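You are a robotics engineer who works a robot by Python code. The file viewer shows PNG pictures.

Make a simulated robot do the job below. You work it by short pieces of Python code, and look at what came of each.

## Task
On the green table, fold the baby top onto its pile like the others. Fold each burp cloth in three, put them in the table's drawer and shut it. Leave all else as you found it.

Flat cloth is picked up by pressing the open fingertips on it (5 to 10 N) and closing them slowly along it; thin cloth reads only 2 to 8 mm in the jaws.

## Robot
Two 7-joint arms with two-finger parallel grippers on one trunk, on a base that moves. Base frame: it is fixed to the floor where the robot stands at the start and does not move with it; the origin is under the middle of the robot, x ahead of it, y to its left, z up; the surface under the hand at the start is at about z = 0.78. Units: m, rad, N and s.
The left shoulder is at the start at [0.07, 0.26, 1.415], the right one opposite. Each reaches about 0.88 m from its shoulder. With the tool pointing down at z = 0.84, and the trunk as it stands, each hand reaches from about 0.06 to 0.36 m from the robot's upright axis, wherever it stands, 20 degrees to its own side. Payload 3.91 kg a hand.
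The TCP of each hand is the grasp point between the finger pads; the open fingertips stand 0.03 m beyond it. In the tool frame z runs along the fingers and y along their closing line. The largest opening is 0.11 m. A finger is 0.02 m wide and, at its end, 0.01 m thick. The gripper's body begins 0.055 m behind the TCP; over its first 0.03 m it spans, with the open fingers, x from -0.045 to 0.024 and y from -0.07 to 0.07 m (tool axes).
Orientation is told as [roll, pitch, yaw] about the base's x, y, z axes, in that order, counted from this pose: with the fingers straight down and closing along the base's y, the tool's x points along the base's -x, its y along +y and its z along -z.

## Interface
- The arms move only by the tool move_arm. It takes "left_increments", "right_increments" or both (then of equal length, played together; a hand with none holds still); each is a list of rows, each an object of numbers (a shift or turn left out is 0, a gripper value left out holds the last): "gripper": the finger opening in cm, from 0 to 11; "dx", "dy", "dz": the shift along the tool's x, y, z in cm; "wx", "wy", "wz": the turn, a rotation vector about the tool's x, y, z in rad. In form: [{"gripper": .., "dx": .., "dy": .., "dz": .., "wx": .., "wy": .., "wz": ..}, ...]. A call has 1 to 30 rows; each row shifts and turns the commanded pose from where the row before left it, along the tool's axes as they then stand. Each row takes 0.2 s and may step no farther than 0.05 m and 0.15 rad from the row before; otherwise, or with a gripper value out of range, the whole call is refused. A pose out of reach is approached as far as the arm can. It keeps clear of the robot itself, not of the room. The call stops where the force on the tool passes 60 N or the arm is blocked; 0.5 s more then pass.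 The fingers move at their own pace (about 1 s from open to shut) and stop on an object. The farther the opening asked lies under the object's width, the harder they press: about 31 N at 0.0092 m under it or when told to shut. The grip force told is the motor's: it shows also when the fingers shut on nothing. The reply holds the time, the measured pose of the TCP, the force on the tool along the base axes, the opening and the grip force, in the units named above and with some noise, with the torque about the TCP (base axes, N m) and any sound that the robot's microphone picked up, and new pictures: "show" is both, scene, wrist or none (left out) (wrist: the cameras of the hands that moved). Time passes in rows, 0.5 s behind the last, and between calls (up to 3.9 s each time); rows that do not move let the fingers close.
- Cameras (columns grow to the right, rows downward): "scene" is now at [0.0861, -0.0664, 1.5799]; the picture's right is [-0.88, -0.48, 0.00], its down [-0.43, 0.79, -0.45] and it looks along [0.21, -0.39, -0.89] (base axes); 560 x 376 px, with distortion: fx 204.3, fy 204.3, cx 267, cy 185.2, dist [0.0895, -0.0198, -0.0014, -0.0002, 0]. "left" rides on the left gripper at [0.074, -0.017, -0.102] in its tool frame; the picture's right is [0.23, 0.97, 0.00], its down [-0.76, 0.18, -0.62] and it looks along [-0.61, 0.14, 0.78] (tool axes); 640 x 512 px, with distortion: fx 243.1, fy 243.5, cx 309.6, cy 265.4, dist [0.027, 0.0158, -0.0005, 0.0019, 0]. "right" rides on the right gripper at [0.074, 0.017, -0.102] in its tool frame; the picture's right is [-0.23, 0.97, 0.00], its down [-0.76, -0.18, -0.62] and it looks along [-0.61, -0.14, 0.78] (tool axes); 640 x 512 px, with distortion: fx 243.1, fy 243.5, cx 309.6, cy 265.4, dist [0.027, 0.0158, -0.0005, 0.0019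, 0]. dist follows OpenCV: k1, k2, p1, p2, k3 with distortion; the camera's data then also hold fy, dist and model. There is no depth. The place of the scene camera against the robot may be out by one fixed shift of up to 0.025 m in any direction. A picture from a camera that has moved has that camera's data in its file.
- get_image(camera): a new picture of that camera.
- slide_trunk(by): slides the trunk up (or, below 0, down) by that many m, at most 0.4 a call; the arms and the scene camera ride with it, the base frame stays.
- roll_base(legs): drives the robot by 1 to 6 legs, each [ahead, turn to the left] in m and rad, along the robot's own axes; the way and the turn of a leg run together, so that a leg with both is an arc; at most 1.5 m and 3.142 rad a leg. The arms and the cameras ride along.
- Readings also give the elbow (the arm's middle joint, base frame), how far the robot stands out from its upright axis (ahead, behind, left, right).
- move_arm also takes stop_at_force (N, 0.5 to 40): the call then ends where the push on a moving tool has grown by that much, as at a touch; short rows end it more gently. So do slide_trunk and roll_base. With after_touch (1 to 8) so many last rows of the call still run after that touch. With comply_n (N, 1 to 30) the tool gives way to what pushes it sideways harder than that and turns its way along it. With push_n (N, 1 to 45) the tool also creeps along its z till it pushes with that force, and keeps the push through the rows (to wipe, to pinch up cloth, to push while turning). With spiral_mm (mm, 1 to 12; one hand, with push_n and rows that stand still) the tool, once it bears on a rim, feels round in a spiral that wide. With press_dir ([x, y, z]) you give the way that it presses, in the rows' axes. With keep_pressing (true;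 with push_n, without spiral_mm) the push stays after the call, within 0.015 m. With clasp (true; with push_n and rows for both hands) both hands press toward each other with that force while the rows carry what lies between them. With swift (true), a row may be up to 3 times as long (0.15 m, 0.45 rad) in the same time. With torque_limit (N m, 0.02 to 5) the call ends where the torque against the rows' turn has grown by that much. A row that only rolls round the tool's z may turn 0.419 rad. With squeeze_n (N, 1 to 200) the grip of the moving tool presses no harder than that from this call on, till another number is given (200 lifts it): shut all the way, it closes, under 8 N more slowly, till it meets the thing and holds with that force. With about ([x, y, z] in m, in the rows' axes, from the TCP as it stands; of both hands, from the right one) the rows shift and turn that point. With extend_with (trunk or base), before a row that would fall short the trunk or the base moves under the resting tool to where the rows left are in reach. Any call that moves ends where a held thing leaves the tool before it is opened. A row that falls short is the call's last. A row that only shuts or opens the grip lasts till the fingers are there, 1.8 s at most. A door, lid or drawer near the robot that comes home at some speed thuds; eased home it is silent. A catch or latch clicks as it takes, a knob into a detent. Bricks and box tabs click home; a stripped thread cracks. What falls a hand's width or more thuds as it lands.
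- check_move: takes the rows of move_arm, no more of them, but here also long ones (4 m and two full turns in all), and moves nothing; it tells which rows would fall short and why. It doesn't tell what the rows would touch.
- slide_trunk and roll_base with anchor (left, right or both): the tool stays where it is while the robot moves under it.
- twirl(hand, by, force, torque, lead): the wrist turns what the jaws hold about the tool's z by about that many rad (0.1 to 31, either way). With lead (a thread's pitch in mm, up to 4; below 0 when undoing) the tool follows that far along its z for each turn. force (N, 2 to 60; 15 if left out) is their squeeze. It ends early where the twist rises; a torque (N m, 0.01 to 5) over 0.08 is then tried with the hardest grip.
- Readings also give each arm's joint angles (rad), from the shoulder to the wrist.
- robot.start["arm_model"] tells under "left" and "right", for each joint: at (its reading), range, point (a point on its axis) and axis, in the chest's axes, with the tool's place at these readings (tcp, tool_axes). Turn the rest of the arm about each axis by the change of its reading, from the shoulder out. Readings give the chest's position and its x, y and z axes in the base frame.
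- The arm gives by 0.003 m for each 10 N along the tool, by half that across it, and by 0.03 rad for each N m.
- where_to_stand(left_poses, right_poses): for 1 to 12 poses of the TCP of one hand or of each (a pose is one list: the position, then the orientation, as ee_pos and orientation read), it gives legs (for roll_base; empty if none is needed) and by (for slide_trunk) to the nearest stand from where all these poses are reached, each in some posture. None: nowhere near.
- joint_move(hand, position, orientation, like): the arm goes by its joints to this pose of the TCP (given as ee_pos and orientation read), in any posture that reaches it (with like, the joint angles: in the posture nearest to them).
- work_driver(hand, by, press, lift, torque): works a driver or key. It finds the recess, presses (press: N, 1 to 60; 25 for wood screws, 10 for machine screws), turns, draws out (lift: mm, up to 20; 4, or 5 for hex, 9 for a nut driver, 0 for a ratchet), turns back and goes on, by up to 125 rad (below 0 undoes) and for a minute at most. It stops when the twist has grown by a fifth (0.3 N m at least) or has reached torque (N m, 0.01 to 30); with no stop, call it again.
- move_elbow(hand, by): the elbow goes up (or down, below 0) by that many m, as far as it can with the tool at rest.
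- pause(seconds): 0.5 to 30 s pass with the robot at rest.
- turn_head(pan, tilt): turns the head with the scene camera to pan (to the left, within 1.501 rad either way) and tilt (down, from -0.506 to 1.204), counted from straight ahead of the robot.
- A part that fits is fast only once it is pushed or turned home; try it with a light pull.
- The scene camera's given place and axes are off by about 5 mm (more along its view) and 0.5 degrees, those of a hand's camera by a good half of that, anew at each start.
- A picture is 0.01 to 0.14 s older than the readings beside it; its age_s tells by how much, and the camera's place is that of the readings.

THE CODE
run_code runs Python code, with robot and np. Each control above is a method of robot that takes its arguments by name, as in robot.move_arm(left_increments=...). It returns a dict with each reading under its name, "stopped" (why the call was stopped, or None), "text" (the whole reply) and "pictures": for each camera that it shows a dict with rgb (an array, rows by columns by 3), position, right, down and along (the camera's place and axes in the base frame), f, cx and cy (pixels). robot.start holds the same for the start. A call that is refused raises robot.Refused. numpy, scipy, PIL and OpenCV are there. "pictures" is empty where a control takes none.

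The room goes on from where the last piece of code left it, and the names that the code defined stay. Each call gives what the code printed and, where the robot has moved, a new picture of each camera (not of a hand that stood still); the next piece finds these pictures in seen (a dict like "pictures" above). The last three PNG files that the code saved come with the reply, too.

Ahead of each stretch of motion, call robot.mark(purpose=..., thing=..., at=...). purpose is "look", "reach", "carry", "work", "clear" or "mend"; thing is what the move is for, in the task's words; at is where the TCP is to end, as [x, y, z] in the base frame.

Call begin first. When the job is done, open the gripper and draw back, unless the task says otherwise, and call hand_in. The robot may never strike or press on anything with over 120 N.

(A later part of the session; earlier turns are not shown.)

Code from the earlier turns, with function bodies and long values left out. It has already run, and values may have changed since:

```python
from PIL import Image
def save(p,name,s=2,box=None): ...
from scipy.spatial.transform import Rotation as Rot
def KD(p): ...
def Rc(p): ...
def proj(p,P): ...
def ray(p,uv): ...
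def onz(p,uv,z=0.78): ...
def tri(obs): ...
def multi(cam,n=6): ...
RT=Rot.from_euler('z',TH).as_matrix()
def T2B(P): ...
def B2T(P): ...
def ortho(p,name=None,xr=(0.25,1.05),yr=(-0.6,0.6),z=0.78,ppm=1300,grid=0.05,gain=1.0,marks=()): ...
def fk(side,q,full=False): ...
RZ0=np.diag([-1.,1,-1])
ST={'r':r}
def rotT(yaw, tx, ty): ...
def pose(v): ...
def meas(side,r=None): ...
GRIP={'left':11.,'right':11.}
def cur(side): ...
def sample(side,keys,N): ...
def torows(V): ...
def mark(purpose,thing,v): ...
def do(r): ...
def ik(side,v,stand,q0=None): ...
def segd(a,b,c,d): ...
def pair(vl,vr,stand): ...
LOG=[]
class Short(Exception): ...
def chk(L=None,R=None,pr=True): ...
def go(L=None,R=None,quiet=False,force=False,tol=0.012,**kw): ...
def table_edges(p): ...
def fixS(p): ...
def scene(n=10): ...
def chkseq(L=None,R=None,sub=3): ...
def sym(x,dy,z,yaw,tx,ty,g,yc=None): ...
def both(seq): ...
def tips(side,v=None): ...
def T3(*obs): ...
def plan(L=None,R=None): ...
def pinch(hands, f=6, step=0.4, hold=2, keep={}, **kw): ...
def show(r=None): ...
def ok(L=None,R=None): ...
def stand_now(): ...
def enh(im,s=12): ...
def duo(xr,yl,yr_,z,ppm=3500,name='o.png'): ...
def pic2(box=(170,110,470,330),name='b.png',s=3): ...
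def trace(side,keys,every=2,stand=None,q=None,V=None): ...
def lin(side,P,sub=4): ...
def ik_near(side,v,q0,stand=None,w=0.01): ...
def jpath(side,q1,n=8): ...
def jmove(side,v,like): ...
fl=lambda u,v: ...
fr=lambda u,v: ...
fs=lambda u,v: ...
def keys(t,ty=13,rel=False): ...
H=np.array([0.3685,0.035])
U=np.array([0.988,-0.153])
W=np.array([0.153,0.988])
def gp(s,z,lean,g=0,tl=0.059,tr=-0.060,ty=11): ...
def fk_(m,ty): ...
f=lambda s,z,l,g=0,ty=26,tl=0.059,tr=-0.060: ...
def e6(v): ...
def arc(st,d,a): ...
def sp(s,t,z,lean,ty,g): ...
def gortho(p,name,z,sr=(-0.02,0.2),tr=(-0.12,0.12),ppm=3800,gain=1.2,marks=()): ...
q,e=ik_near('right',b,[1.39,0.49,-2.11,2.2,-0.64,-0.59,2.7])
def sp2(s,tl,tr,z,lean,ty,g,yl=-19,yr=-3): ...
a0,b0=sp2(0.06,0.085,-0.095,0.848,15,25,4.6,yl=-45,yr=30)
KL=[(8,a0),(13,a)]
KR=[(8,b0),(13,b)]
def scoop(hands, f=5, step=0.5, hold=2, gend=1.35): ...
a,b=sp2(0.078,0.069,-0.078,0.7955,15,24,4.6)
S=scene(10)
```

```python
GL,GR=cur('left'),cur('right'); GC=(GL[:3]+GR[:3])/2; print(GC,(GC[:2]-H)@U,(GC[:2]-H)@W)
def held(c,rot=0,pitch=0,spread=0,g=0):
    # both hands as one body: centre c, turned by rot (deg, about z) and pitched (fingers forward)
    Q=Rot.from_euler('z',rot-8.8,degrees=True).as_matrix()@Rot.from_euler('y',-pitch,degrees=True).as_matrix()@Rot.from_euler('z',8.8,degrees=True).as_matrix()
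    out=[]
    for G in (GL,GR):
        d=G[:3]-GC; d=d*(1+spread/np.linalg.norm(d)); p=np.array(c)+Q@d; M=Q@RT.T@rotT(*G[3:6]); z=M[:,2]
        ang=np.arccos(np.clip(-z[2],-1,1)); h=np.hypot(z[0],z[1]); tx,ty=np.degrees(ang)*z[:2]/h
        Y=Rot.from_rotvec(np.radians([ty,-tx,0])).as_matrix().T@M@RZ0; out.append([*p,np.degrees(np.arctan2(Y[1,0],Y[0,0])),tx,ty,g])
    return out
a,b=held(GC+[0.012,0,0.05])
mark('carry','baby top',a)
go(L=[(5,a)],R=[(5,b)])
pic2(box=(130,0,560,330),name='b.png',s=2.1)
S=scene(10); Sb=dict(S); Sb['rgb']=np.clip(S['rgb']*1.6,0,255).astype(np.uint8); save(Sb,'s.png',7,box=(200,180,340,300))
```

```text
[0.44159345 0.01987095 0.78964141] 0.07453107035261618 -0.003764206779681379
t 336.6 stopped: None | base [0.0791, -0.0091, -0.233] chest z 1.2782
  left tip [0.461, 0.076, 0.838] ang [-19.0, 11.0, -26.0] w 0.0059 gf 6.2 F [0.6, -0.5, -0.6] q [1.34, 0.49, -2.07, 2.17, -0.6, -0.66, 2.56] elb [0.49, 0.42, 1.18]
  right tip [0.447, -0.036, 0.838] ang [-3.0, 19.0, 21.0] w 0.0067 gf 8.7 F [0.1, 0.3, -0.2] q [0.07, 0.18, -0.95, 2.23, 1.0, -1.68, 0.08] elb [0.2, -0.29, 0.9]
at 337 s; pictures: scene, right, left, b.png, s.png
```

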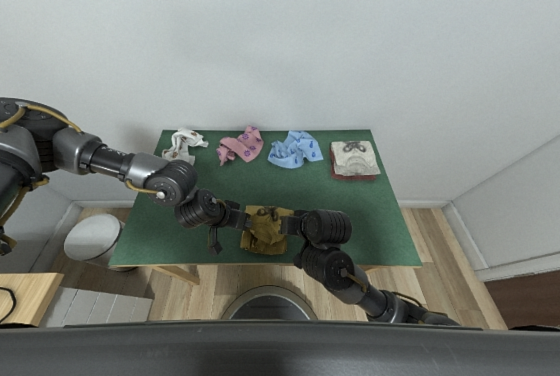

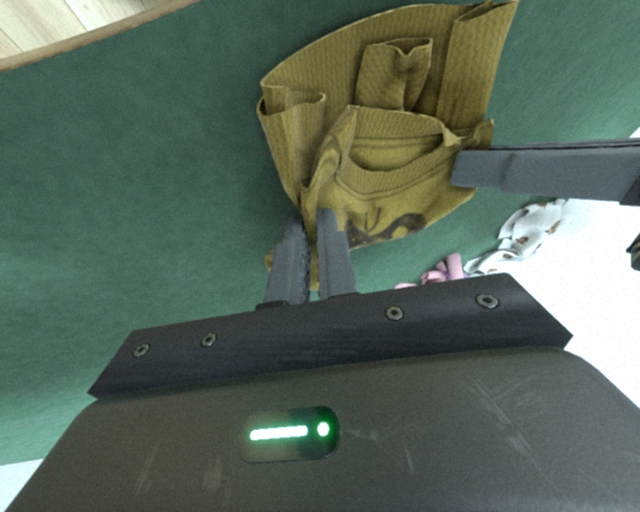

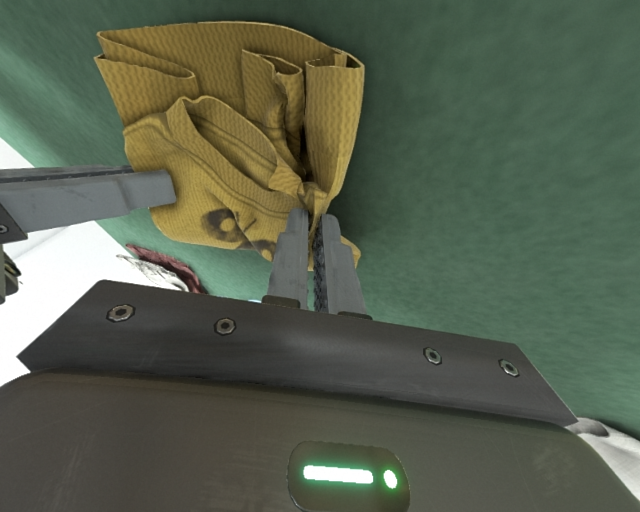

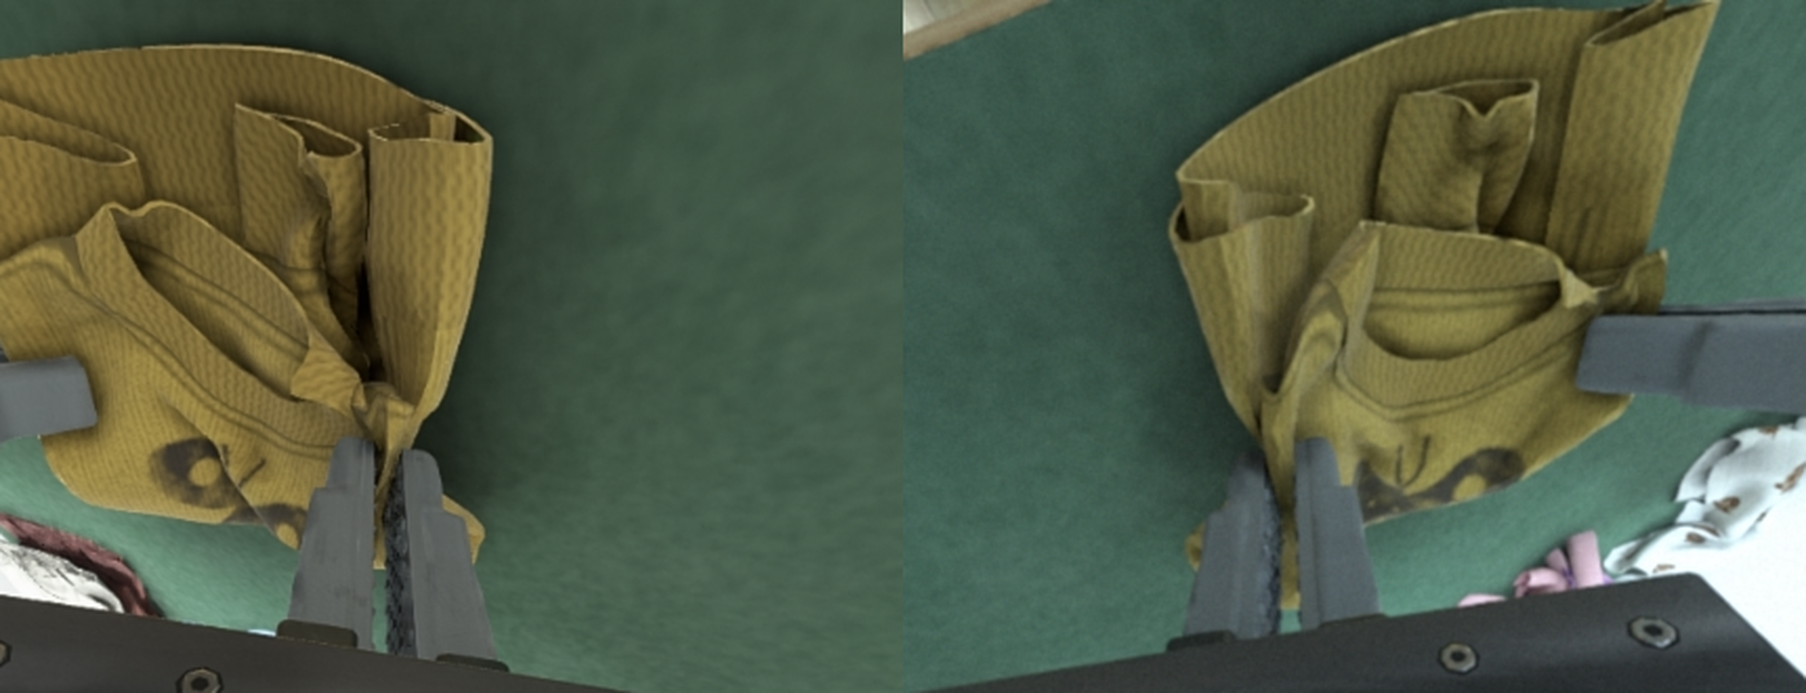

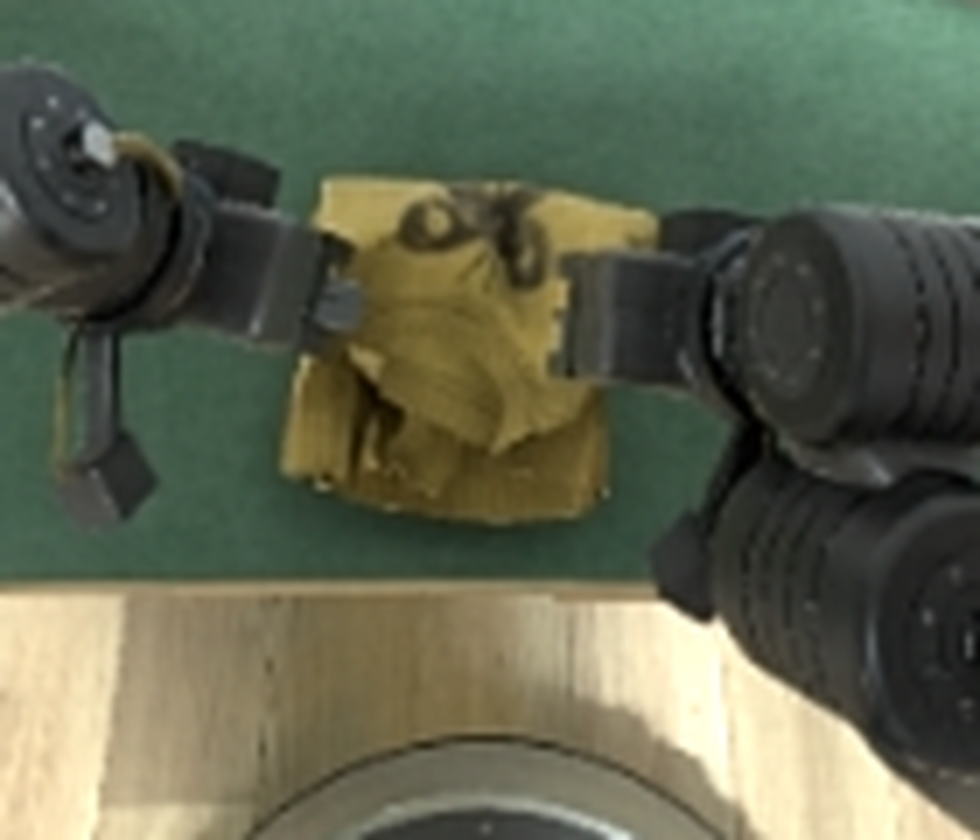

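```python
p1=held([0.485,0.018,0.895],rot=6,pitch=8,spread=0.002); p2=held([0.53,0.01,0.935],rot=18,pitch=14,spread=0.003)
KL=[(4,p1[0]),(8,p2[0])];KR=[(4,p1[1]),(8,p2[1])]
trace('left',KL,4); trace('right',KR,4); chk(KL,KR)
st=arc(stand_now(),0.18,-0.40)
for c,pt in (([0.80,-0.326,0.925],10),([0.745,-0.326,0.835],0)):
    a,b=held(c,rot=7,pitch=pt)
    print(np.round(a,2),[np.round(x,2) for x in ik_near('left',a,ST['r']['left_joint angles'],stand=st)])
    print(np.round(b,2),[np.round(x,2) for x in ik_near('right',b,ST['r']['right_joint angles'],stand=st)])
```

```text
0 [0.46, 0.08, 0.84] [-19.0, 11.0, -26.0] [1.34, 0.49, -2.07, 2.17, -0.6, -0.65, 2.55] elb [0.48, 0.42, 1.18] err 0.000
4 [0.49, 0.08, 0.9] [-15.0, 21.0, -26.0] [1.46, 0.46, -2.06, 2.3, -0.7, -0.83, 2.79] elb [0.5, 0.41, 1.23] err 0.000
8 [0.52, 0.07, 0.94] [-4.0, 32.0, -20.0] [1.83, 0.15, -2.57, 2.33, -0.18, -0.99, 3.0] elb [0.52, 0.31, 1.35] err 0.019
0 [0.45, -0.04, 0.84] [-3.0, 19.0, 21.0] [0.08, 0.17, -0.95, 2.23, 1.0, -1.69, 0.07] elb [0.2, -0.29, 0.9] err 0.000
4 [0.48, -0.04, 0.89] [4.0, 24.0, 23.0] [0.2, 0.2, -0.94, 2.3, 0.94, -1.75, 0.04] elb [0.24, -0.3, 0.91] err 0.000
8 [0.54, -0.05, 0.93] [18.0, 24.0, 29.0] [0.28, 0.06, -0.68, 2.22, 1.12, -1.92, -0.56] elb [0.28, -0.25, 0.92] err 0.000
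CHECK: left hand would fall short: row 6, 7, 8 (row 6: joint 3, 7 at its end (1 is at the shoulder); short by 0.007 m and 0.035 rad; another posture of the arm reaches the last pose; with extend_with the robot looks for a place from which the rows are in reach)
right hand would fall short: row 6, 7, 8 (row 6: the arm would meet the robot's body; short by 0.015 m and 0.052 rad; another posture of the arm reaches the last pose; with extend_with the robot looks for a place from which the rows are in reach)
[  0.8   -0.27   0.93 -14.22  23.68 -25.36   0.  ] [array([ 1.38,  0.18, -1.65,  1.63, -1.08, -0.69,  3.  ]), np.float64(0.0)]
[ 0.8  -0.38  0.92  5.92 25.43 23.91  0.  ] [array([ 0.66, -0.3 ,  0.2 ,  1.45,  0.65, -1.9 , -1.12]), np.float64(0.0)]
[  0.75  -0.27   0.84 -12.05  14.31 -24.56   0.  ] [array([ 1.3 ,  0.14, -1.81,  1.56, -0.87, -0.59,  3.  ]), np.float64(0.0)]
[ 0.74 -0.38  0.83  3.73 16.03 23.7   0.  ] [array([ 0.53, -0.26,  0.19,  1.4 ,  0.6 , -1.88, -1.08]), np.float64(0.0)]
at 337 s; pictures: scene
```

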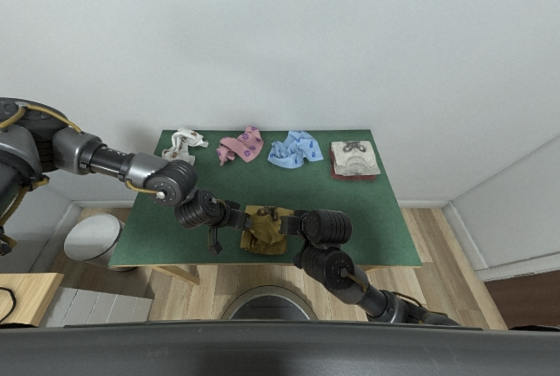

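```python
def equiv(v,st,st0=None):
    st0=st0 or stand_now(); d=st0[2]-st[2]; Q=Rot.from_euler('z',d,degrees=True).as_matrix()[:2,:2]; v=np.array(v,float).copy()
    v[:2]=np.array(st0[:2])+Q@(v[:2]-np.array(st[:2])); v[2]+=st0[3]-st[3]; v[3]+=d; v[4:6]=Q@v[4:6]; return v
def test(st,z0=0.92,p0=10,p1=5,pr=False):
    P=[held([0.49,0.01,0.885],rot=0,pitch=6,spread=0.002)]
    A=held([0.785,-0.326,z0],rot=7,pitch=p0,spread=0.003); B=held([0.745,-0.326,0.835],rot=7,pitch=p1,spread=0.003)
    KL=[(3,P[0][0]),(10,equiv(A[0],st)),(14,equiv(B[0],st))]; KR=[(3,P[0][1]),(10,equiv(A[1],st)),(14,equiv(B[1],st))]
    out,V=plan(KL,KR); t=robot.check_move(**out)['text']; print(np.round(st,2),t[:330].replace('\n',' | '))
    if pr: trace('left',None,3,V=V['left']); trace('right',None,3,V=V['right'])
for st in ((0.21,-0.13,-10,1.278),(0.20,-0.14,-5,1.278),(0.22,-0.14,0,1.278),(0.18,-0.14,-12,1.278),(0.21,-0.13,-10,1.32),(0.22,-0.10,-15,1.32),(0.254,-0.026,-22.9,1.32)): test(st)
```

```text
[  0.21  -0.13 -10.     1.28] right hand would fall short: row 5, 6, 7, 8, 9, 10 (row 5: the arm would meet the robot's body; short by 0.011 m and 0.017 rad; another posture of the arm reaches the last pose; with extend_with the robot looks for a place from which the rows are in reach)
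[ 0.2  -0.14 -5.    1.28] right hand would fall short: row 5, 6, 7, 8, 9, 10 (row 5: the arm would meet the robot's body; short by 0.011 m and 0.017 rad; another posture of the arm reaches the last pose; with extend_with the robot looks for a place from which the rows are in reach)
[ 0.22 -0.14  0.    1.28] right hand would fall short: row 6, 7, 8, 9, 10, 11 (row 6: the arm would meet the robot's body; short by 0.035 m and 0.017 rad; another posture of the arm reaches the last pose; with extend_with the robot looks for a place from which the rows are in reach)
[  0.18  -0.14 -12.     1.28] right hand would fall short: row 5, 6, 7, 8, 9, 10 (row 5: the arm would meet the robot's body; short by 0.011 m and 0.017 rad; another posture of the arm reaches the last pose; with extend_with the robot looks for a place from which the rows are in reach)
[  0.21  -0.13 -10.     1.32] right hand would fall short: row 6, 7, 8, 9, 10, 13 (row 6: the arm would meet the robot's body; short by 0.022 m and 0.035 rad; another posture of the arm reaches the last pose; with extend_with the robot looks for a place from which the rows are in reach)
[  0.22  -0.1  -15.     1.32] right hand would fall short: row 6, 7, 8, 9, 10, 12 (row 6: the arm would meet the robot's body; short by 0.022 m and 0.035 rad; another posture of the arm reaches the last pose; with extend_with the robot looks for a place from which the rows are in reach)
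[  0.25  -0.03 -22.9    1.32] right hand would fall short: row 5, 6, 7, 8, 9, 10 (row 5: the arm would meet the robot's body; short by 0.009 m and 0.017 rad; another posture of the arm reaches the last pose; with extend_with the robot looks for a place from which the rows are in reach)
at 337 s; pictures: scene
```

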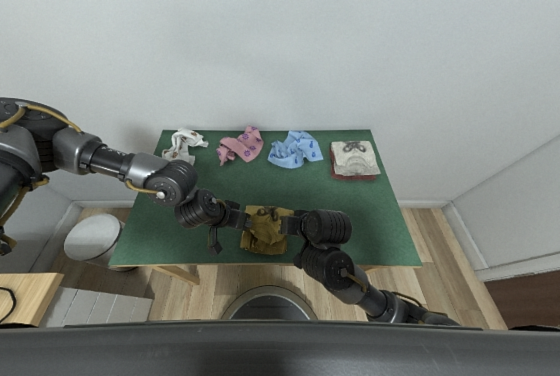

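```python
def test(st,z0=0.915,p0=22,p1=5,pr=False):
    P=[held([0.50,0.01,0.865],rot=0,pitch=12,spread=0.002)]
    A=held([0.775,-0.326,z0],rot=7,pitch=p0,spread=0.003); B=held([0.745,-0.326,0.83],rot=7,pitch=p1,spread=0.003)
    KL=[(3,P[0][0]),(10,equiv(A[0],st)),(14,equiv(B[0],st))]; KR=[(3,P[0][1]),(10,equiv(A[1],st)),(14,equiv(B[1],st))]
    out,V=plan(KL,KR); t=robot.check_move(**out)['text']; print(np.round(st,2),p0,p1,[x[:150] for x in t.split('\n')])
    if pr: trace('left',None,3,V=V['left']); trace('right',None,3,V=V['right'])
for st in ((0.21,-0.13,-10,1.34),(0.22,-0.14,0,1.34),(0.22,-0.10,-15,1.34),(0.254,-0.026,-22.9,1.34),(0.27,-0.018,-17,1.34)):
    for p0,p1 in ((16,8),(22,10)): test(st,p0=p0,p1=p1)
```

```text
[  0.21  -0.13 -10.     1.34] 16 8 ["right hand would fall short: row 6, 7, 8, 9, 10, 11, 12, 13, 14 (row 6: the arm would meet the robot's body; short by 0.009 m and 0.017 rad; another p"]
[  0.21  -0.13 -10.     1.34] 22 10 ["right hand would fall short: row 6, 7, 8, 9, 10, 12, 13, 14 (row 6: the arm would meet the robot's body; short by 0.039 m and 0.07 rad; another postur"]
[ 0.22 -0.14  0.    1.34] 16 8 ["right hand would fall short: row 13, 14 (row 13: the arm would meet the robot's body; short by 0.028 m and 0.052 rad; another posture of the arm reach"]
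[ 0.22 -0.14  0.    1.34] 22 10 ["right hand would fall short: row 6, 7, 8, 9, 10, 11, 12, 13, 14 (row 6: the arm would meet the robot's body; short by 0.021 m and 0.017 rad; another p"]
[  0.22  -0.1  -15.     1.34] 16 8 ["right hand would fall short: row 6, 7, 8, 9, 10, 11, 12, 13, 14 (row 6: the arm would meet the robot's body; short by 0.018 m and 0.035 rad; another p"]
[  0.22  -0.1  -15.     1.34] 22 10 ["right hand would fall short: row 6, 7, 8, 9, 10, 12, 13, 14 (row 6: the arm would meet the robot's body; short by 0.039 m and 0.087 rad; another postu"]
[  0.25  -0.03 -22.9    1.34] 16 8 ["right hand would fall short: row 6, 7, 8, 9, 12, 13, 14 (row 6: the arm would meet the robot's body; short by 0.021 m and 0.052 rad; another posture o"]
[  0.25  -0.03 -22.9    1.34] 22 10 ["right hand would fall short: row 6, 7, 8, 9, 10, 12, 13, 14 (row 6: the arm would meet the robot's body; short by 0.032 m and 0.087 rad; another postu"]
[  0.27  -0.02 -17.     1.34] 16 8 ['every row is in reach']
[  0.27  -0.02 -17.     1.34] 22 10 ["right hand would fall short: row 6, 7, 8, 9, 10, 11, 12, 13, 14 (row 6: the arm would meet the robot's body; short by 0.011 m and 0.017 rad; another p"]
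at 337 s; pictures: scene
```

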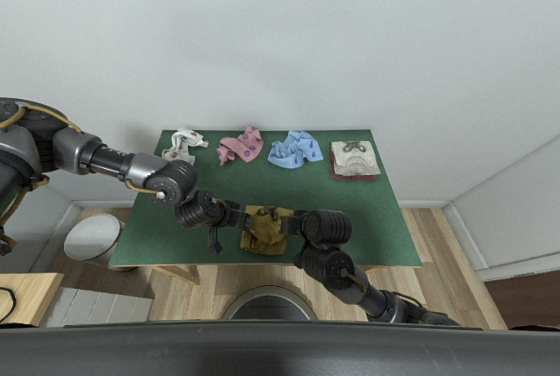

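```python
p1=held([0.52,-0.01,0.868],rot=4,pitch=10,spread=0.002)
KL=[(5,p1[0])];KR=[(5,p1[1])]
if chk(KL,KR):
    go(KL,KR)
    do(robot.move_elbow(hand='right',by=0.18))
```

```text
CHECK: every row is in reach
t 338.3 stopped: None | base [0.0791, -0.0091, -0.233] chest z 1.2782
  left tip [0.524, 0.048, 0.869] ang [-17.0, 22.0, -27.0] w 0.0059 gf 5.4 F [0.3, -0.9, -0.3] q [1.4, 0.42, -2.05, 2.12, -0.58, -0.77, 2.58] elb [0.5, 0.4, 1.2]
  right tip [0.517, -0.068, 0.867] ang [3.0, 27.0, 23.0] w 0.0067 gf 8.8 F [0.2, 0.4, -0.4] q [0.1, 0.06, -0.7, 2.2, 1.14, -1.68, -0.43] elb [0.21, -0.26, 0.9]
t 339.3 stopped: None | base [0.0791, -0.0091, -0.233] chest z 1.2781
  left tip [0.525, 0.048, 0.869] ang [-17.0, 22.0, -27.0] w 0.0059 gf 5.3 F [0.4, -0.7, -0.5] q [1.4, 0.42, -2.05, 2.12, -0.58, -0.78, 2.58] elb [0.5, 0.4, 1.2]
  right tip [0.517, -0.067, 0.867] ang [3.0, 27.0, 23.0] w 0.0067 gf 9.3 F [0.2, 0.4, -0.3] q [0.18, 0.14, -0.85, 2.19, 1.34, -1.69, -0.45] elb [0.24, -0.28, 0.91]
  >> right hand out of reach, approached as far as the arm can: row 1
at 340 s; pictures: scene, right, left
```

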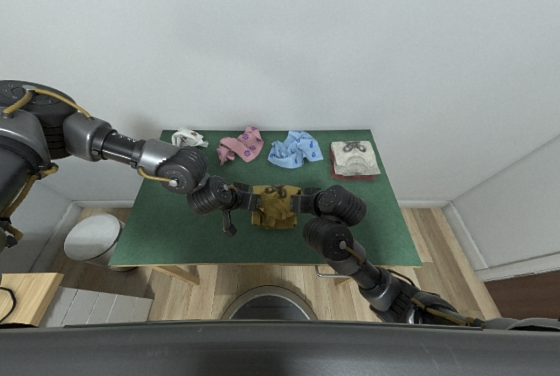

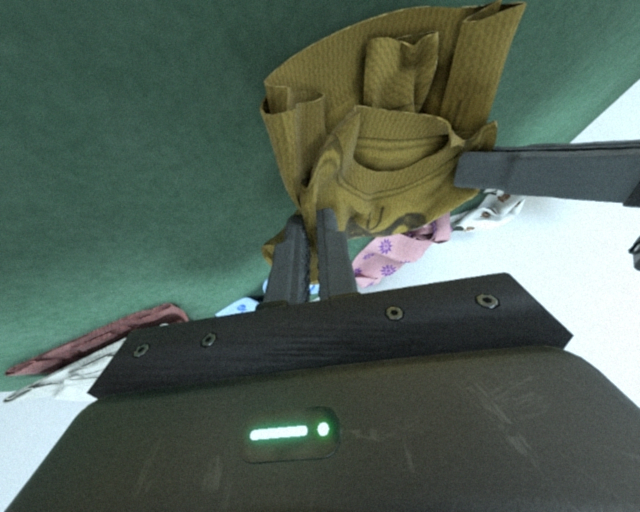

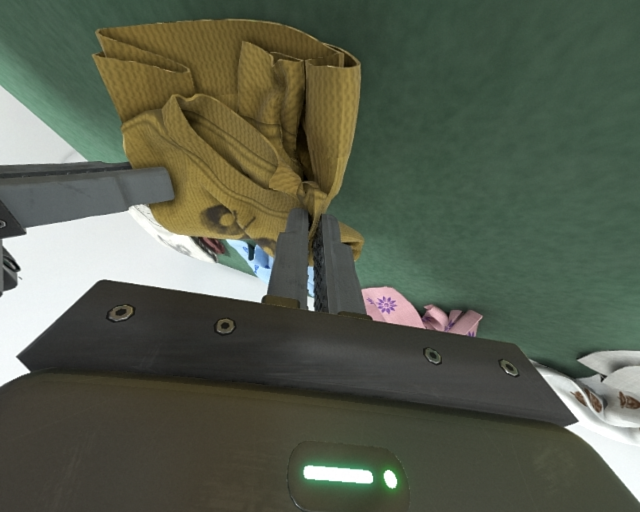

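```python
def test(st,z0=0.90,p0=12,p1=6,pr=False):
    A=held([0.755,-0.326,z0],rot=7,pitch=p0,spread=0.002); B=held([0.745,-0.326,0.83],rot=7,pitch=p1,spread=0.002)
    Cc=held([0.735,-0.326,0.87],rot=7,pitch=p1+5,spread=0.04)
    KL=[(8,equiv(A[0],st)),(12,equiv(B[0],st)),(15,equiv(Cc[0],st))]; KR=[(8,equiv(A[1],st)),(12,equiv(B[1],st)),(15,equiv(Cc[1],st))]
    out,V=plan(KL,KR); t=robot.check_move(**out)['text']
    if pr: trace('left',None,3,V=V['left']); trace('right',None,3,V=V['right'])
    return 'ok' if 'fall short' not in t else ('L' if 'left hand' in t else '')+('R' if 'right hand' in t else '')
cands=[arc(stand_now(),d,a)[:3] for d,a in ((0.20,-0.2),(0.20,-0.3),(0.20,-0.4),(0.24,-0.3),(0.24,-0.4),(0.24,-0.5))]+[(0.22,-0.14,0),(0.25,-0.11,0),(0.25,-0.11,-8),(0.22,-0.10,-5)]
for c in cands:
    print(np.round(c,3),[test((*c,zc)) for zc in (1.32,1.36,1.40)])
```

```text
[ 2.7800e-01 -1.0000e-02 -1.1402e+01] ['ok', 'ok', 'ok']
[  0.276  -0.02  -17.131] ['ok', 'R', 'R']
[  0.274  -0.03  -22.861] ['R', 'R', 'R']
[  0.316  -0.026 -17.131] ['R', 'ok', 'R']
[  0.313  -0.038 -22.861] ['R', 'R', 'R']
[  0.309  -0.049 -28.591] ['LR', 'R', 'R']
[ 0.22 -0.14  0.  ] ['ok', 'R', 'R']
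[ 0.25 -0.11  0.  ] ['ok', 'R', 'R']
[ 0.25 -0.11 -8.  ] ['ok', 'R', 'R']
[ 0.22 -0.1  -5.  ] ['ok', 'R', 'R']
at 340 s; pictures: scene
```

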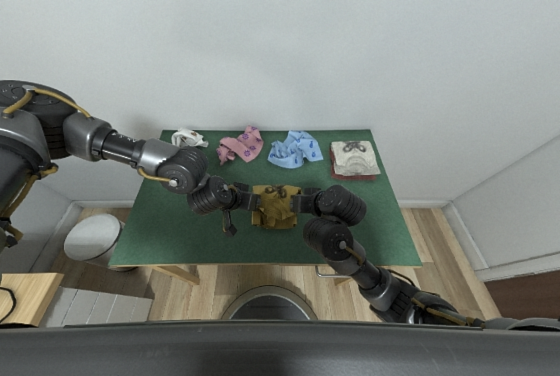

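```python
mark('carry','baby top',held([0.745,-0.326,0.83],rot=7,pitch=6)[1])
do(robot.slide_trunk(by=0.045))
st=arc(stand_now(),0.20,-0.21)
A=held([0.745,-0.32,0.915],rot=7,pitch=12,spread=0.002)
KL=[(9,equiv(A[0],st))];KR=[(9,equiv(A[1],st))]
if chk(KL,KR):
    go(KL,KR)
    S=scene(6); save(S,'s.png',2)
```

```text
t 341.0 stopped: None | base [0.0791, -0.0091, -0.233] chest z 1.3237
  left tip [0.525, 0.048, 0.913] ang [-17.0, 22.0, -27.0] w 0.0059 gf 6.0 F [0.5, -0.6, -0.4] q [1.39, 0.42, -2.04, 2.12, -0.58, -0.78, 2.57] elb [0.5, 0.4, 1.25]
  right tip [0.517, -0.067, 0.912] ang [3.0, 26.0, 23.0] w 0.0067 gf 8.4 F [-0.1, 0.4, -0.6] q [0.18, 0.14, -0.85, 2.19, 1.35, -1.69, -0.46] elb [0.24, -0.28, 0.96]
CHECK: right hand would fall short: row 7, 8, 9 (row 7: the arm would meet the robot's body; short by 0.014 m and 0.017 rad; another posture of the arm reaches the last pose; with extend_with the robot looks for a place from which the rows are in reach)
at 341 s; pictures: scene, right, left
```

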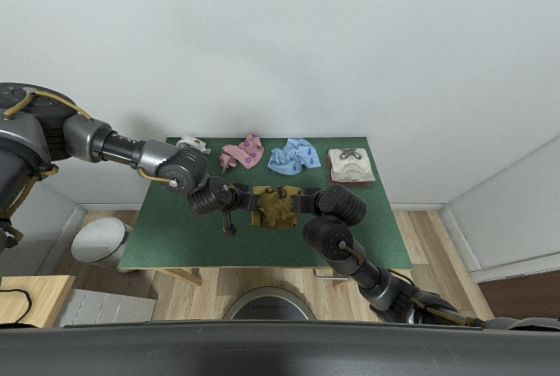

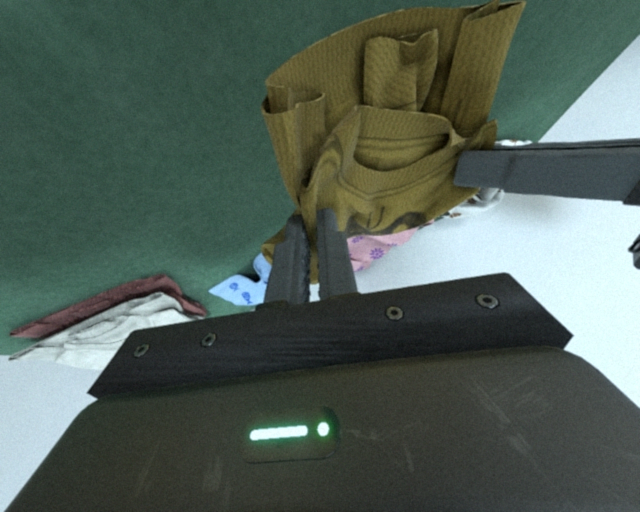

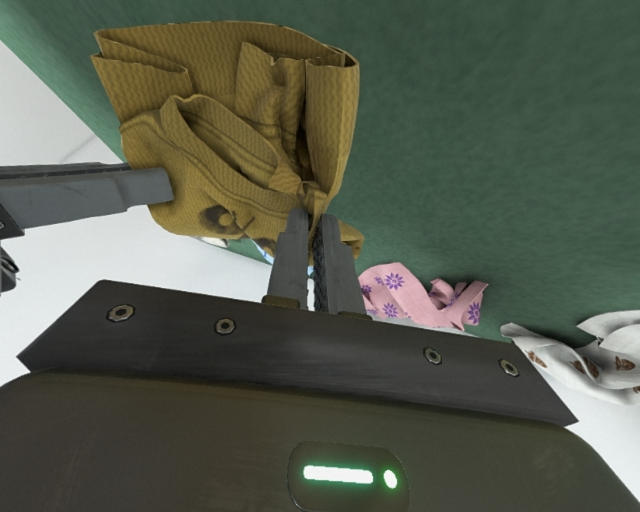

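```python
for d,a in ((0.20,-0.12),(0.20,-0.2)):
  st=arc(stand_now(),d,a); print(np.round(st,3))
  for z0 in (0.89,0.90,0.91):
    print(z0,[(p0,test(st,z0=z0,p0=p0)) for p0 in (8,12,16,20,25)])
st=arc(stand_now(),0.20,-0.12); test(st,z0=0.9,p0=16,pr=True)
```

```text
[ 2.790e-01 -2.000e-03 -6.818e+00  1.324e+00]
0.89 [(8, 'R'), (12, 'R'), (16, 'ok'), (20, 'ok'), (25, 'R')]
0.9 [(8, 'R'), (12, 'R'), (16, 'R'), (20, 'R'), (25, 'R')]
0.91 [(8, 'R'), (12, 'R'), (16, 'R'), (20, 'R'), (25, 'R')]
[ 2.7800e-01 -1.0000e-02 -1.1402e+01  1.3240e+00]
0.89 [(8, 'ok'), (12, 'ok'), (16, 'ok'), (20, 'ok'), (25, 'ok')]
0.9 [(8, 'ok'), (12, 'ok'), (16, 'ok'), (20, 'ok'), (25, 'ok')]
0.91 [(8, 'R'), (12, 'ok'), (16, 'ok'), (20, 'ok'), (25, 'R')]
0 [0.52, 0.05, 0.91] [-17.0, 22.0, -27.0] [1.39, 0.42, -2.04, 2.11, -0.58, -0.77, 2.57] elb [0.5, 0.4, 1.25] err 0.000
3 [0.54, -0.03, 0.91] [-15.0, 25.0, -25.0] [1.38, 0.18, -1.99, 1.95, -0.72, -0.8, 2.77] elb [0.52, 0.31, 1.24] err 0.000
6 [0.58, -0.16, 0.91] [-11.0, 31.0, -23.0] [1.08, -0.1, -1.59, 1.51, -0.91, -0.96, 2.54] elb [0.48, 0.2, 1.15] err 0.000
9 [0.58, -0.2, 0.89] [-8.0, 31.0, -22.0] [0.86, -0.17, -1.37, 1.33, -0.71, -1.07, 2.09] elb [0.43, 0.17, 1.09] err 0.000
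12 [0.57, -0.2, 0.83] [-6.0, 23.0, -22.0] [0.8, -0.2, -1.33, 1.15, -0.67, -0.92, 2.0] elb [0.42, 0.17, 1.07] err 0.000
15 [0.56, -0.16, 0.87] [-8.0, 27.0, -22.0] [0.79, -0.08, -1.31, 1.45, -0.8, -1.1, 2.12] elb [0.42, 0.21, 1.07] err 0.000
0 [0.52, -0.07, 0.91] [3.0, 26.0, 23.0] [0.18, 0.13, -0.84, 2.18, 1.35, -1.69, -0.47] elb [0.24, -0.28, 0.96] err 0.000
3 [0.54, -0.14, 0.91] [7.0, 27.0, 24.0] [0.15, 0.09, -0.47, 2.14, 1.47, -1.86, -0.98] elb [0.23, -0.27, 0.95] err 0.000
6 [0.58, -0.27, 0.91] [12.0, 28.0, 27.0] [0.29, -0.19, 0.42, 1.95, 0.88, -2.01, -1.41] elb [0.28, -0.19, 0.97] err 0.000
9 [0.6, -0.31, 0.89] [14.0, 26.0, 27.0] [0.37, -0.15, 0.56, 1.8, 0.86, -2.01, -1.54] elb [0.31, -0.21, 0.98] err 0.000
12 [0.59, -0.31, 0.83] [12.0, 19.0, 26.0] [0.34, -0.01, 0.33, 1.56, 1.29, -2.01, -1.75] elb [0.3, -0.26, 0.98] err 0.000
15 [0.58, -0.35, 0.87] [13.0, 23.0, 27.0] [0.41, -0.15, 0.75, 1.75, 0.6, -2.01, -1.46] elb [0.32, -0.21, 0.99] err 0.000
at 341 s; pictures: scene
```

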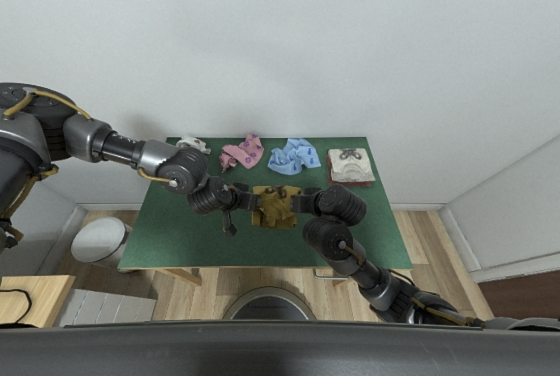

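```python
st=arc(stand_now(),0.20,-0.2)
A=held([0.755,-0.326,0.90],rot=7,pitch=20,spread=0.002)
KL=[(8,equiv(A[0],st))];KR=[(8,equiv(A[1],st))]
if chk(KL,KR):
    go(KL,KR)
    S=scene(6); save(S,'s.png',2)
```

```text
CHECK: every row is in reach
t 343.2 stopped: None | base [0.0791, -0.0091, -0.233] chest z 1.3234
  left tip [0.598, -0.148, 0.901] ang [-5.0, 38.0, -19.0] w 0.0058 gf 5.4 F [0.4, -0.8, -0.4] q [1.08, -0.1, -1.65, 1.48, -0.83, -1.08, 2.57] elb [0.48, 0.2, 1.15]
  right tip [0.62, -0.263, 0.9] ang [20.0, 29.0, 31.0] w 0.0067 gf 8.1 F [-0.1, 0.6, -0.4] q [0.37, -0.17, 0.4, 1.79, 1.13, -2.0, -1.74] elb [0.31, -0.2, 0.98]
at 344 s; pictures: scene, right, left, s.png
```

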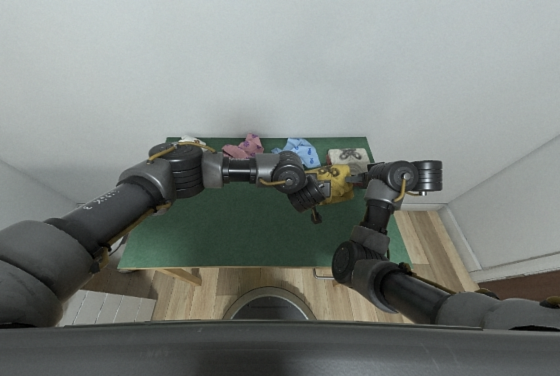

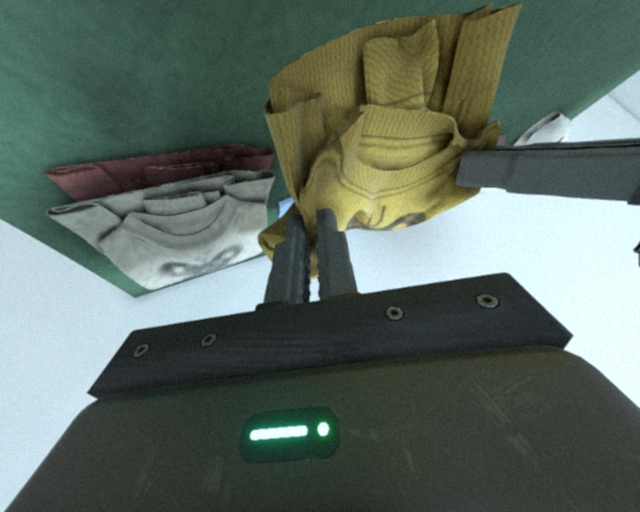

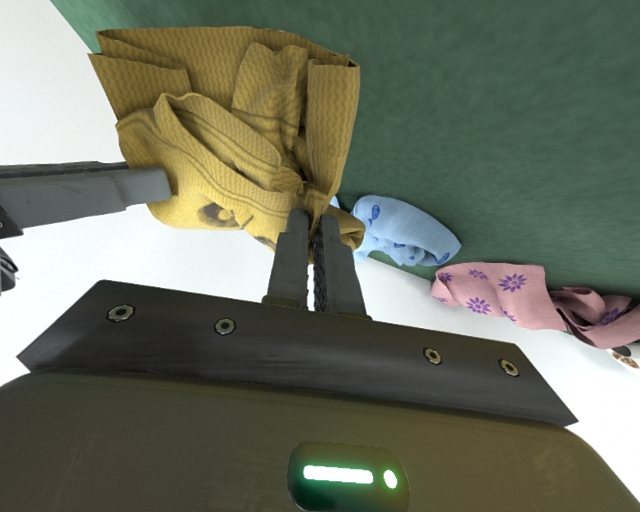

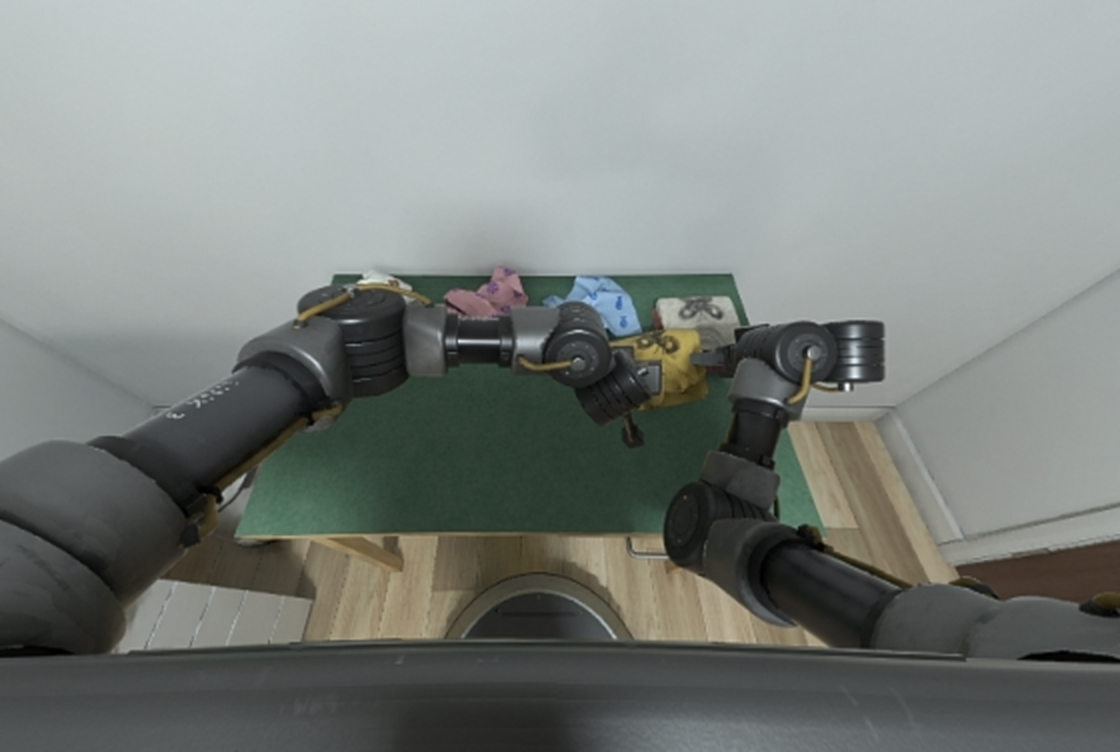

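```python
Sold=globals().get('Sb'); R1=multi('right',5); L1=multi('left',5)
save(R1,'r.png',5,box=(30,120,300,310))
print('hem mid',T3((L1,(243,27)),(R1,(383,22))))
print('hem R corner',T3((L1,(98,31)),(R1,(268,82))),'hem L corner',T3((L1,(358,64)),(R1,(521,4))))
print(B2T(Sold['position']))
save(Sold,'s.png',12,box=(320,130,390,190))
```

```text
hem mid (array([ 0.55 , -0.209,  0.838]), [[0.5, 5.7], [0.3, -5.7]])
hem R corner (array([ 0.557, -0.279,  0.863]), [[1.1, 3.2], [-0.8, -3.3]]) hem L corner (array([ 0.535, -0.145,  0.858]), [[-1.7, 9.0], [2.8, -8.8]])
[0.2071298  0.02567265 1.4516    ]
at 344 s; pictures: r.png, s.png
```

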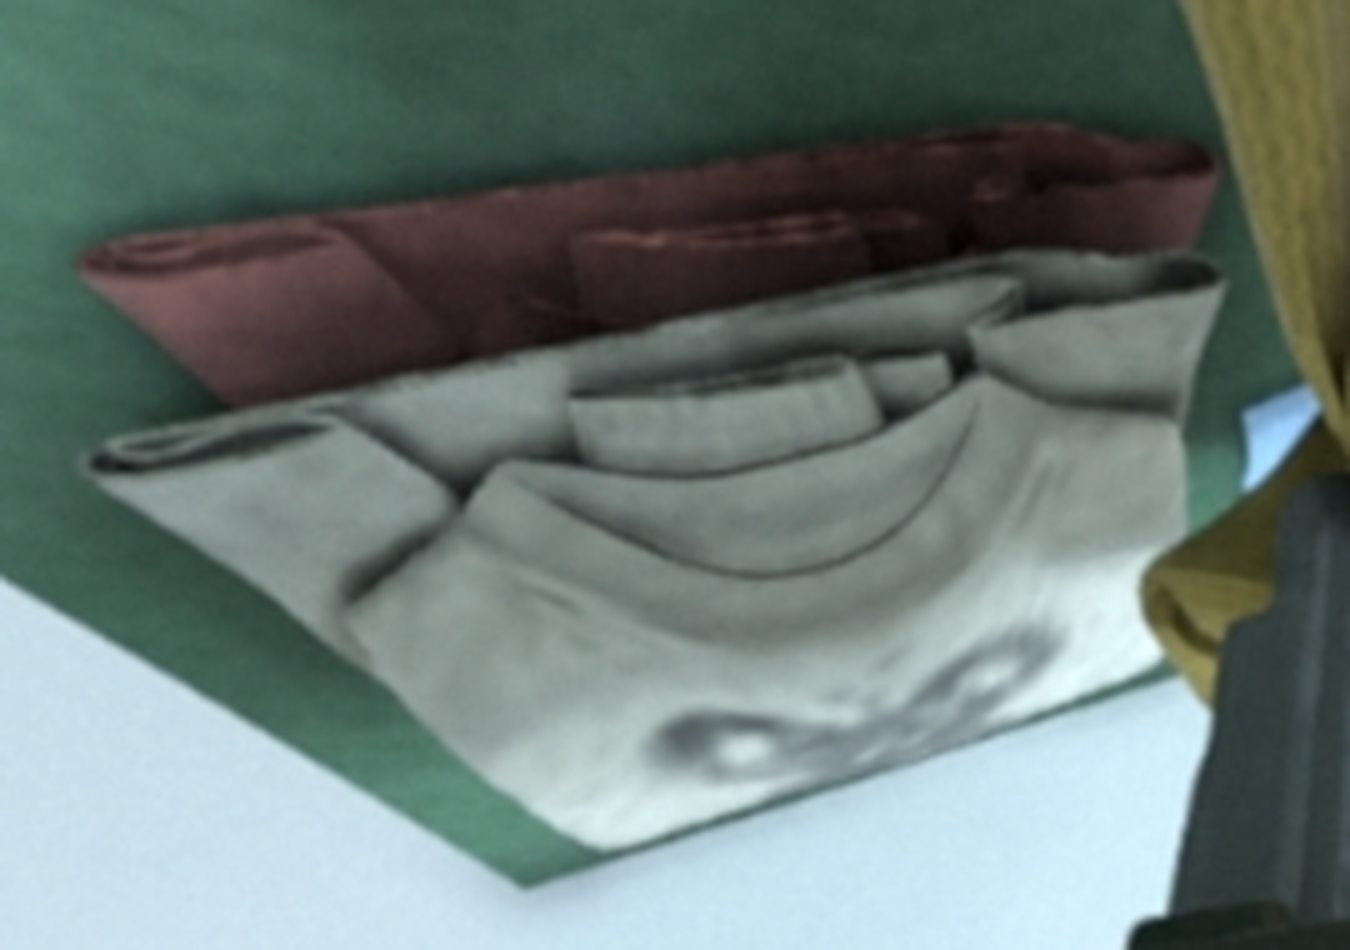

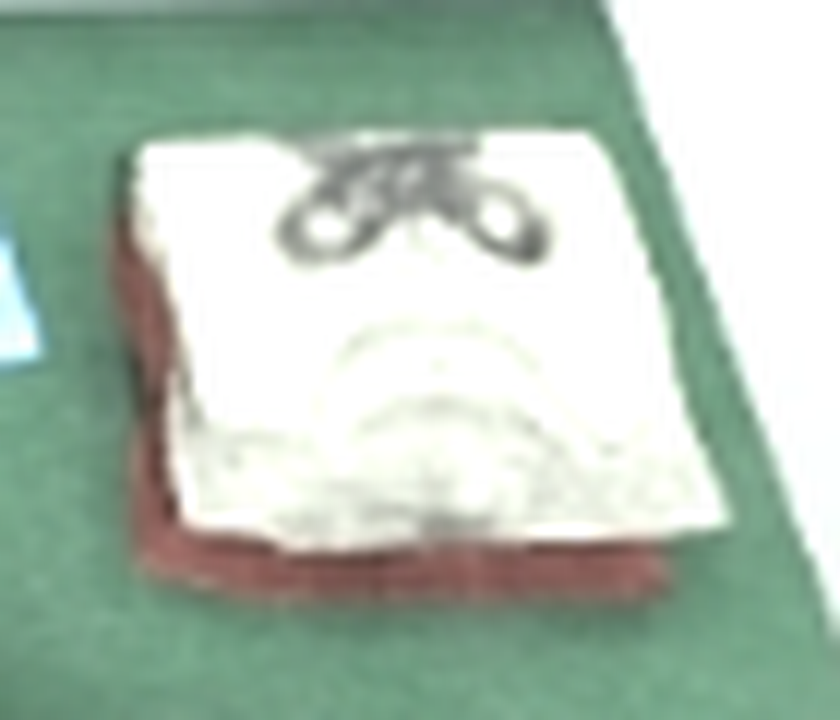

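```python
fr=lambda u,v:(R1,(30+u/5,120+v/5)); fs=lambda u,v:(Sold,(320+u/12,130+v/12))
for n,a,b in (('cream near R',fr(85,462),fs(728,520)),('cream near L',fr(1222,275),fs(185,522)),('cream far R',fr(600,850),fs(598,133)),('eye R',fr(742,748),fs(505,222)),('eye L',fr(988,680),fs(330,222)),('red near R',fr(78,265),fs(670,595)),('red near L',fr(1215,165),fs(138,565))):
    print(n,T3(a,b))
```

```text
cream near R (array([ 0.672, -0.405,  0.81 ]), [[-0.2, 0.2], [-0.1, 0.0]])
cream near L (array([ 0.677, -0.24 ,  0.808]), [[0.3, -2.6], [0.3, -0.6]])
cream far R (array([ 0.827, -0.399,  0.822]), [[-0.9, 1.0], [-0.4, 0.2]])
eye R (array([ 0.783, -0.357,  0.827]), [[-0.4, 0.6], [-0.2, 0.1]])
eye L (array([ 0.784, -0.3  ,  0.828]), [[0.0, -0.1], [0.0, -0.0]])
red near R (array([ 0.66 , -0.395,  0.789]), [[0.7, -2.0], [0.3, -0.3]])
red near L (array([ 0.676, -0.231,  0.784]), [[0.1, -1.9], [0.1, -0.4]])
at 344 s; pictures: none, as the robot has not moved
```

```python
mark('carry','baby top',held([0.743,-0.321,0.84],rot=7,pitch=6)[1])
do(robot.roll_base(legs=[[0.195,-0.2]]))
print(stand_now(),(cur('left')[:3]+cur('right')[:3])/2)
L1,R1=pic2(box=(0,0,640,400),name='b.png',s=1.5)
S=scene(10); save(S,'s.png',2)
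```

```text
t 345.8 stopped: None | base [0.2562, -0.0721, -0.439] chest z 1.3235
  left tip [0.743, -0.268, 0.902] ang [-16.0, 33.0, -26.0] w 0.0059 gf 5.2 F [0.0, -0.9, -0.4] q [1.08, -0.11, -1.64, 1.48, -0.84, -1.08, 2.57] elb [0.69, 0.1, 1.14]
  right tip [0.741, -0.384, 0.901] ang [8.0, 35.0, 24.0] w 0.0067 gf 8.4 F [0.1, 0.6, -0.3] q [0.37, -0.17, 0.4, 1.78, 1.13, -2.0, -1.74] elb [0.45, -0.26, 0.98]
(np.float64(0.26593555662242485), np.float64(-0.010729851999027769), np.float64(-11.745634800181875), 1.3235) [ 0.74166727 -0.32601013  0.90118877]
at 346 s; pictures: scene, right, left, b.png, s.png
```

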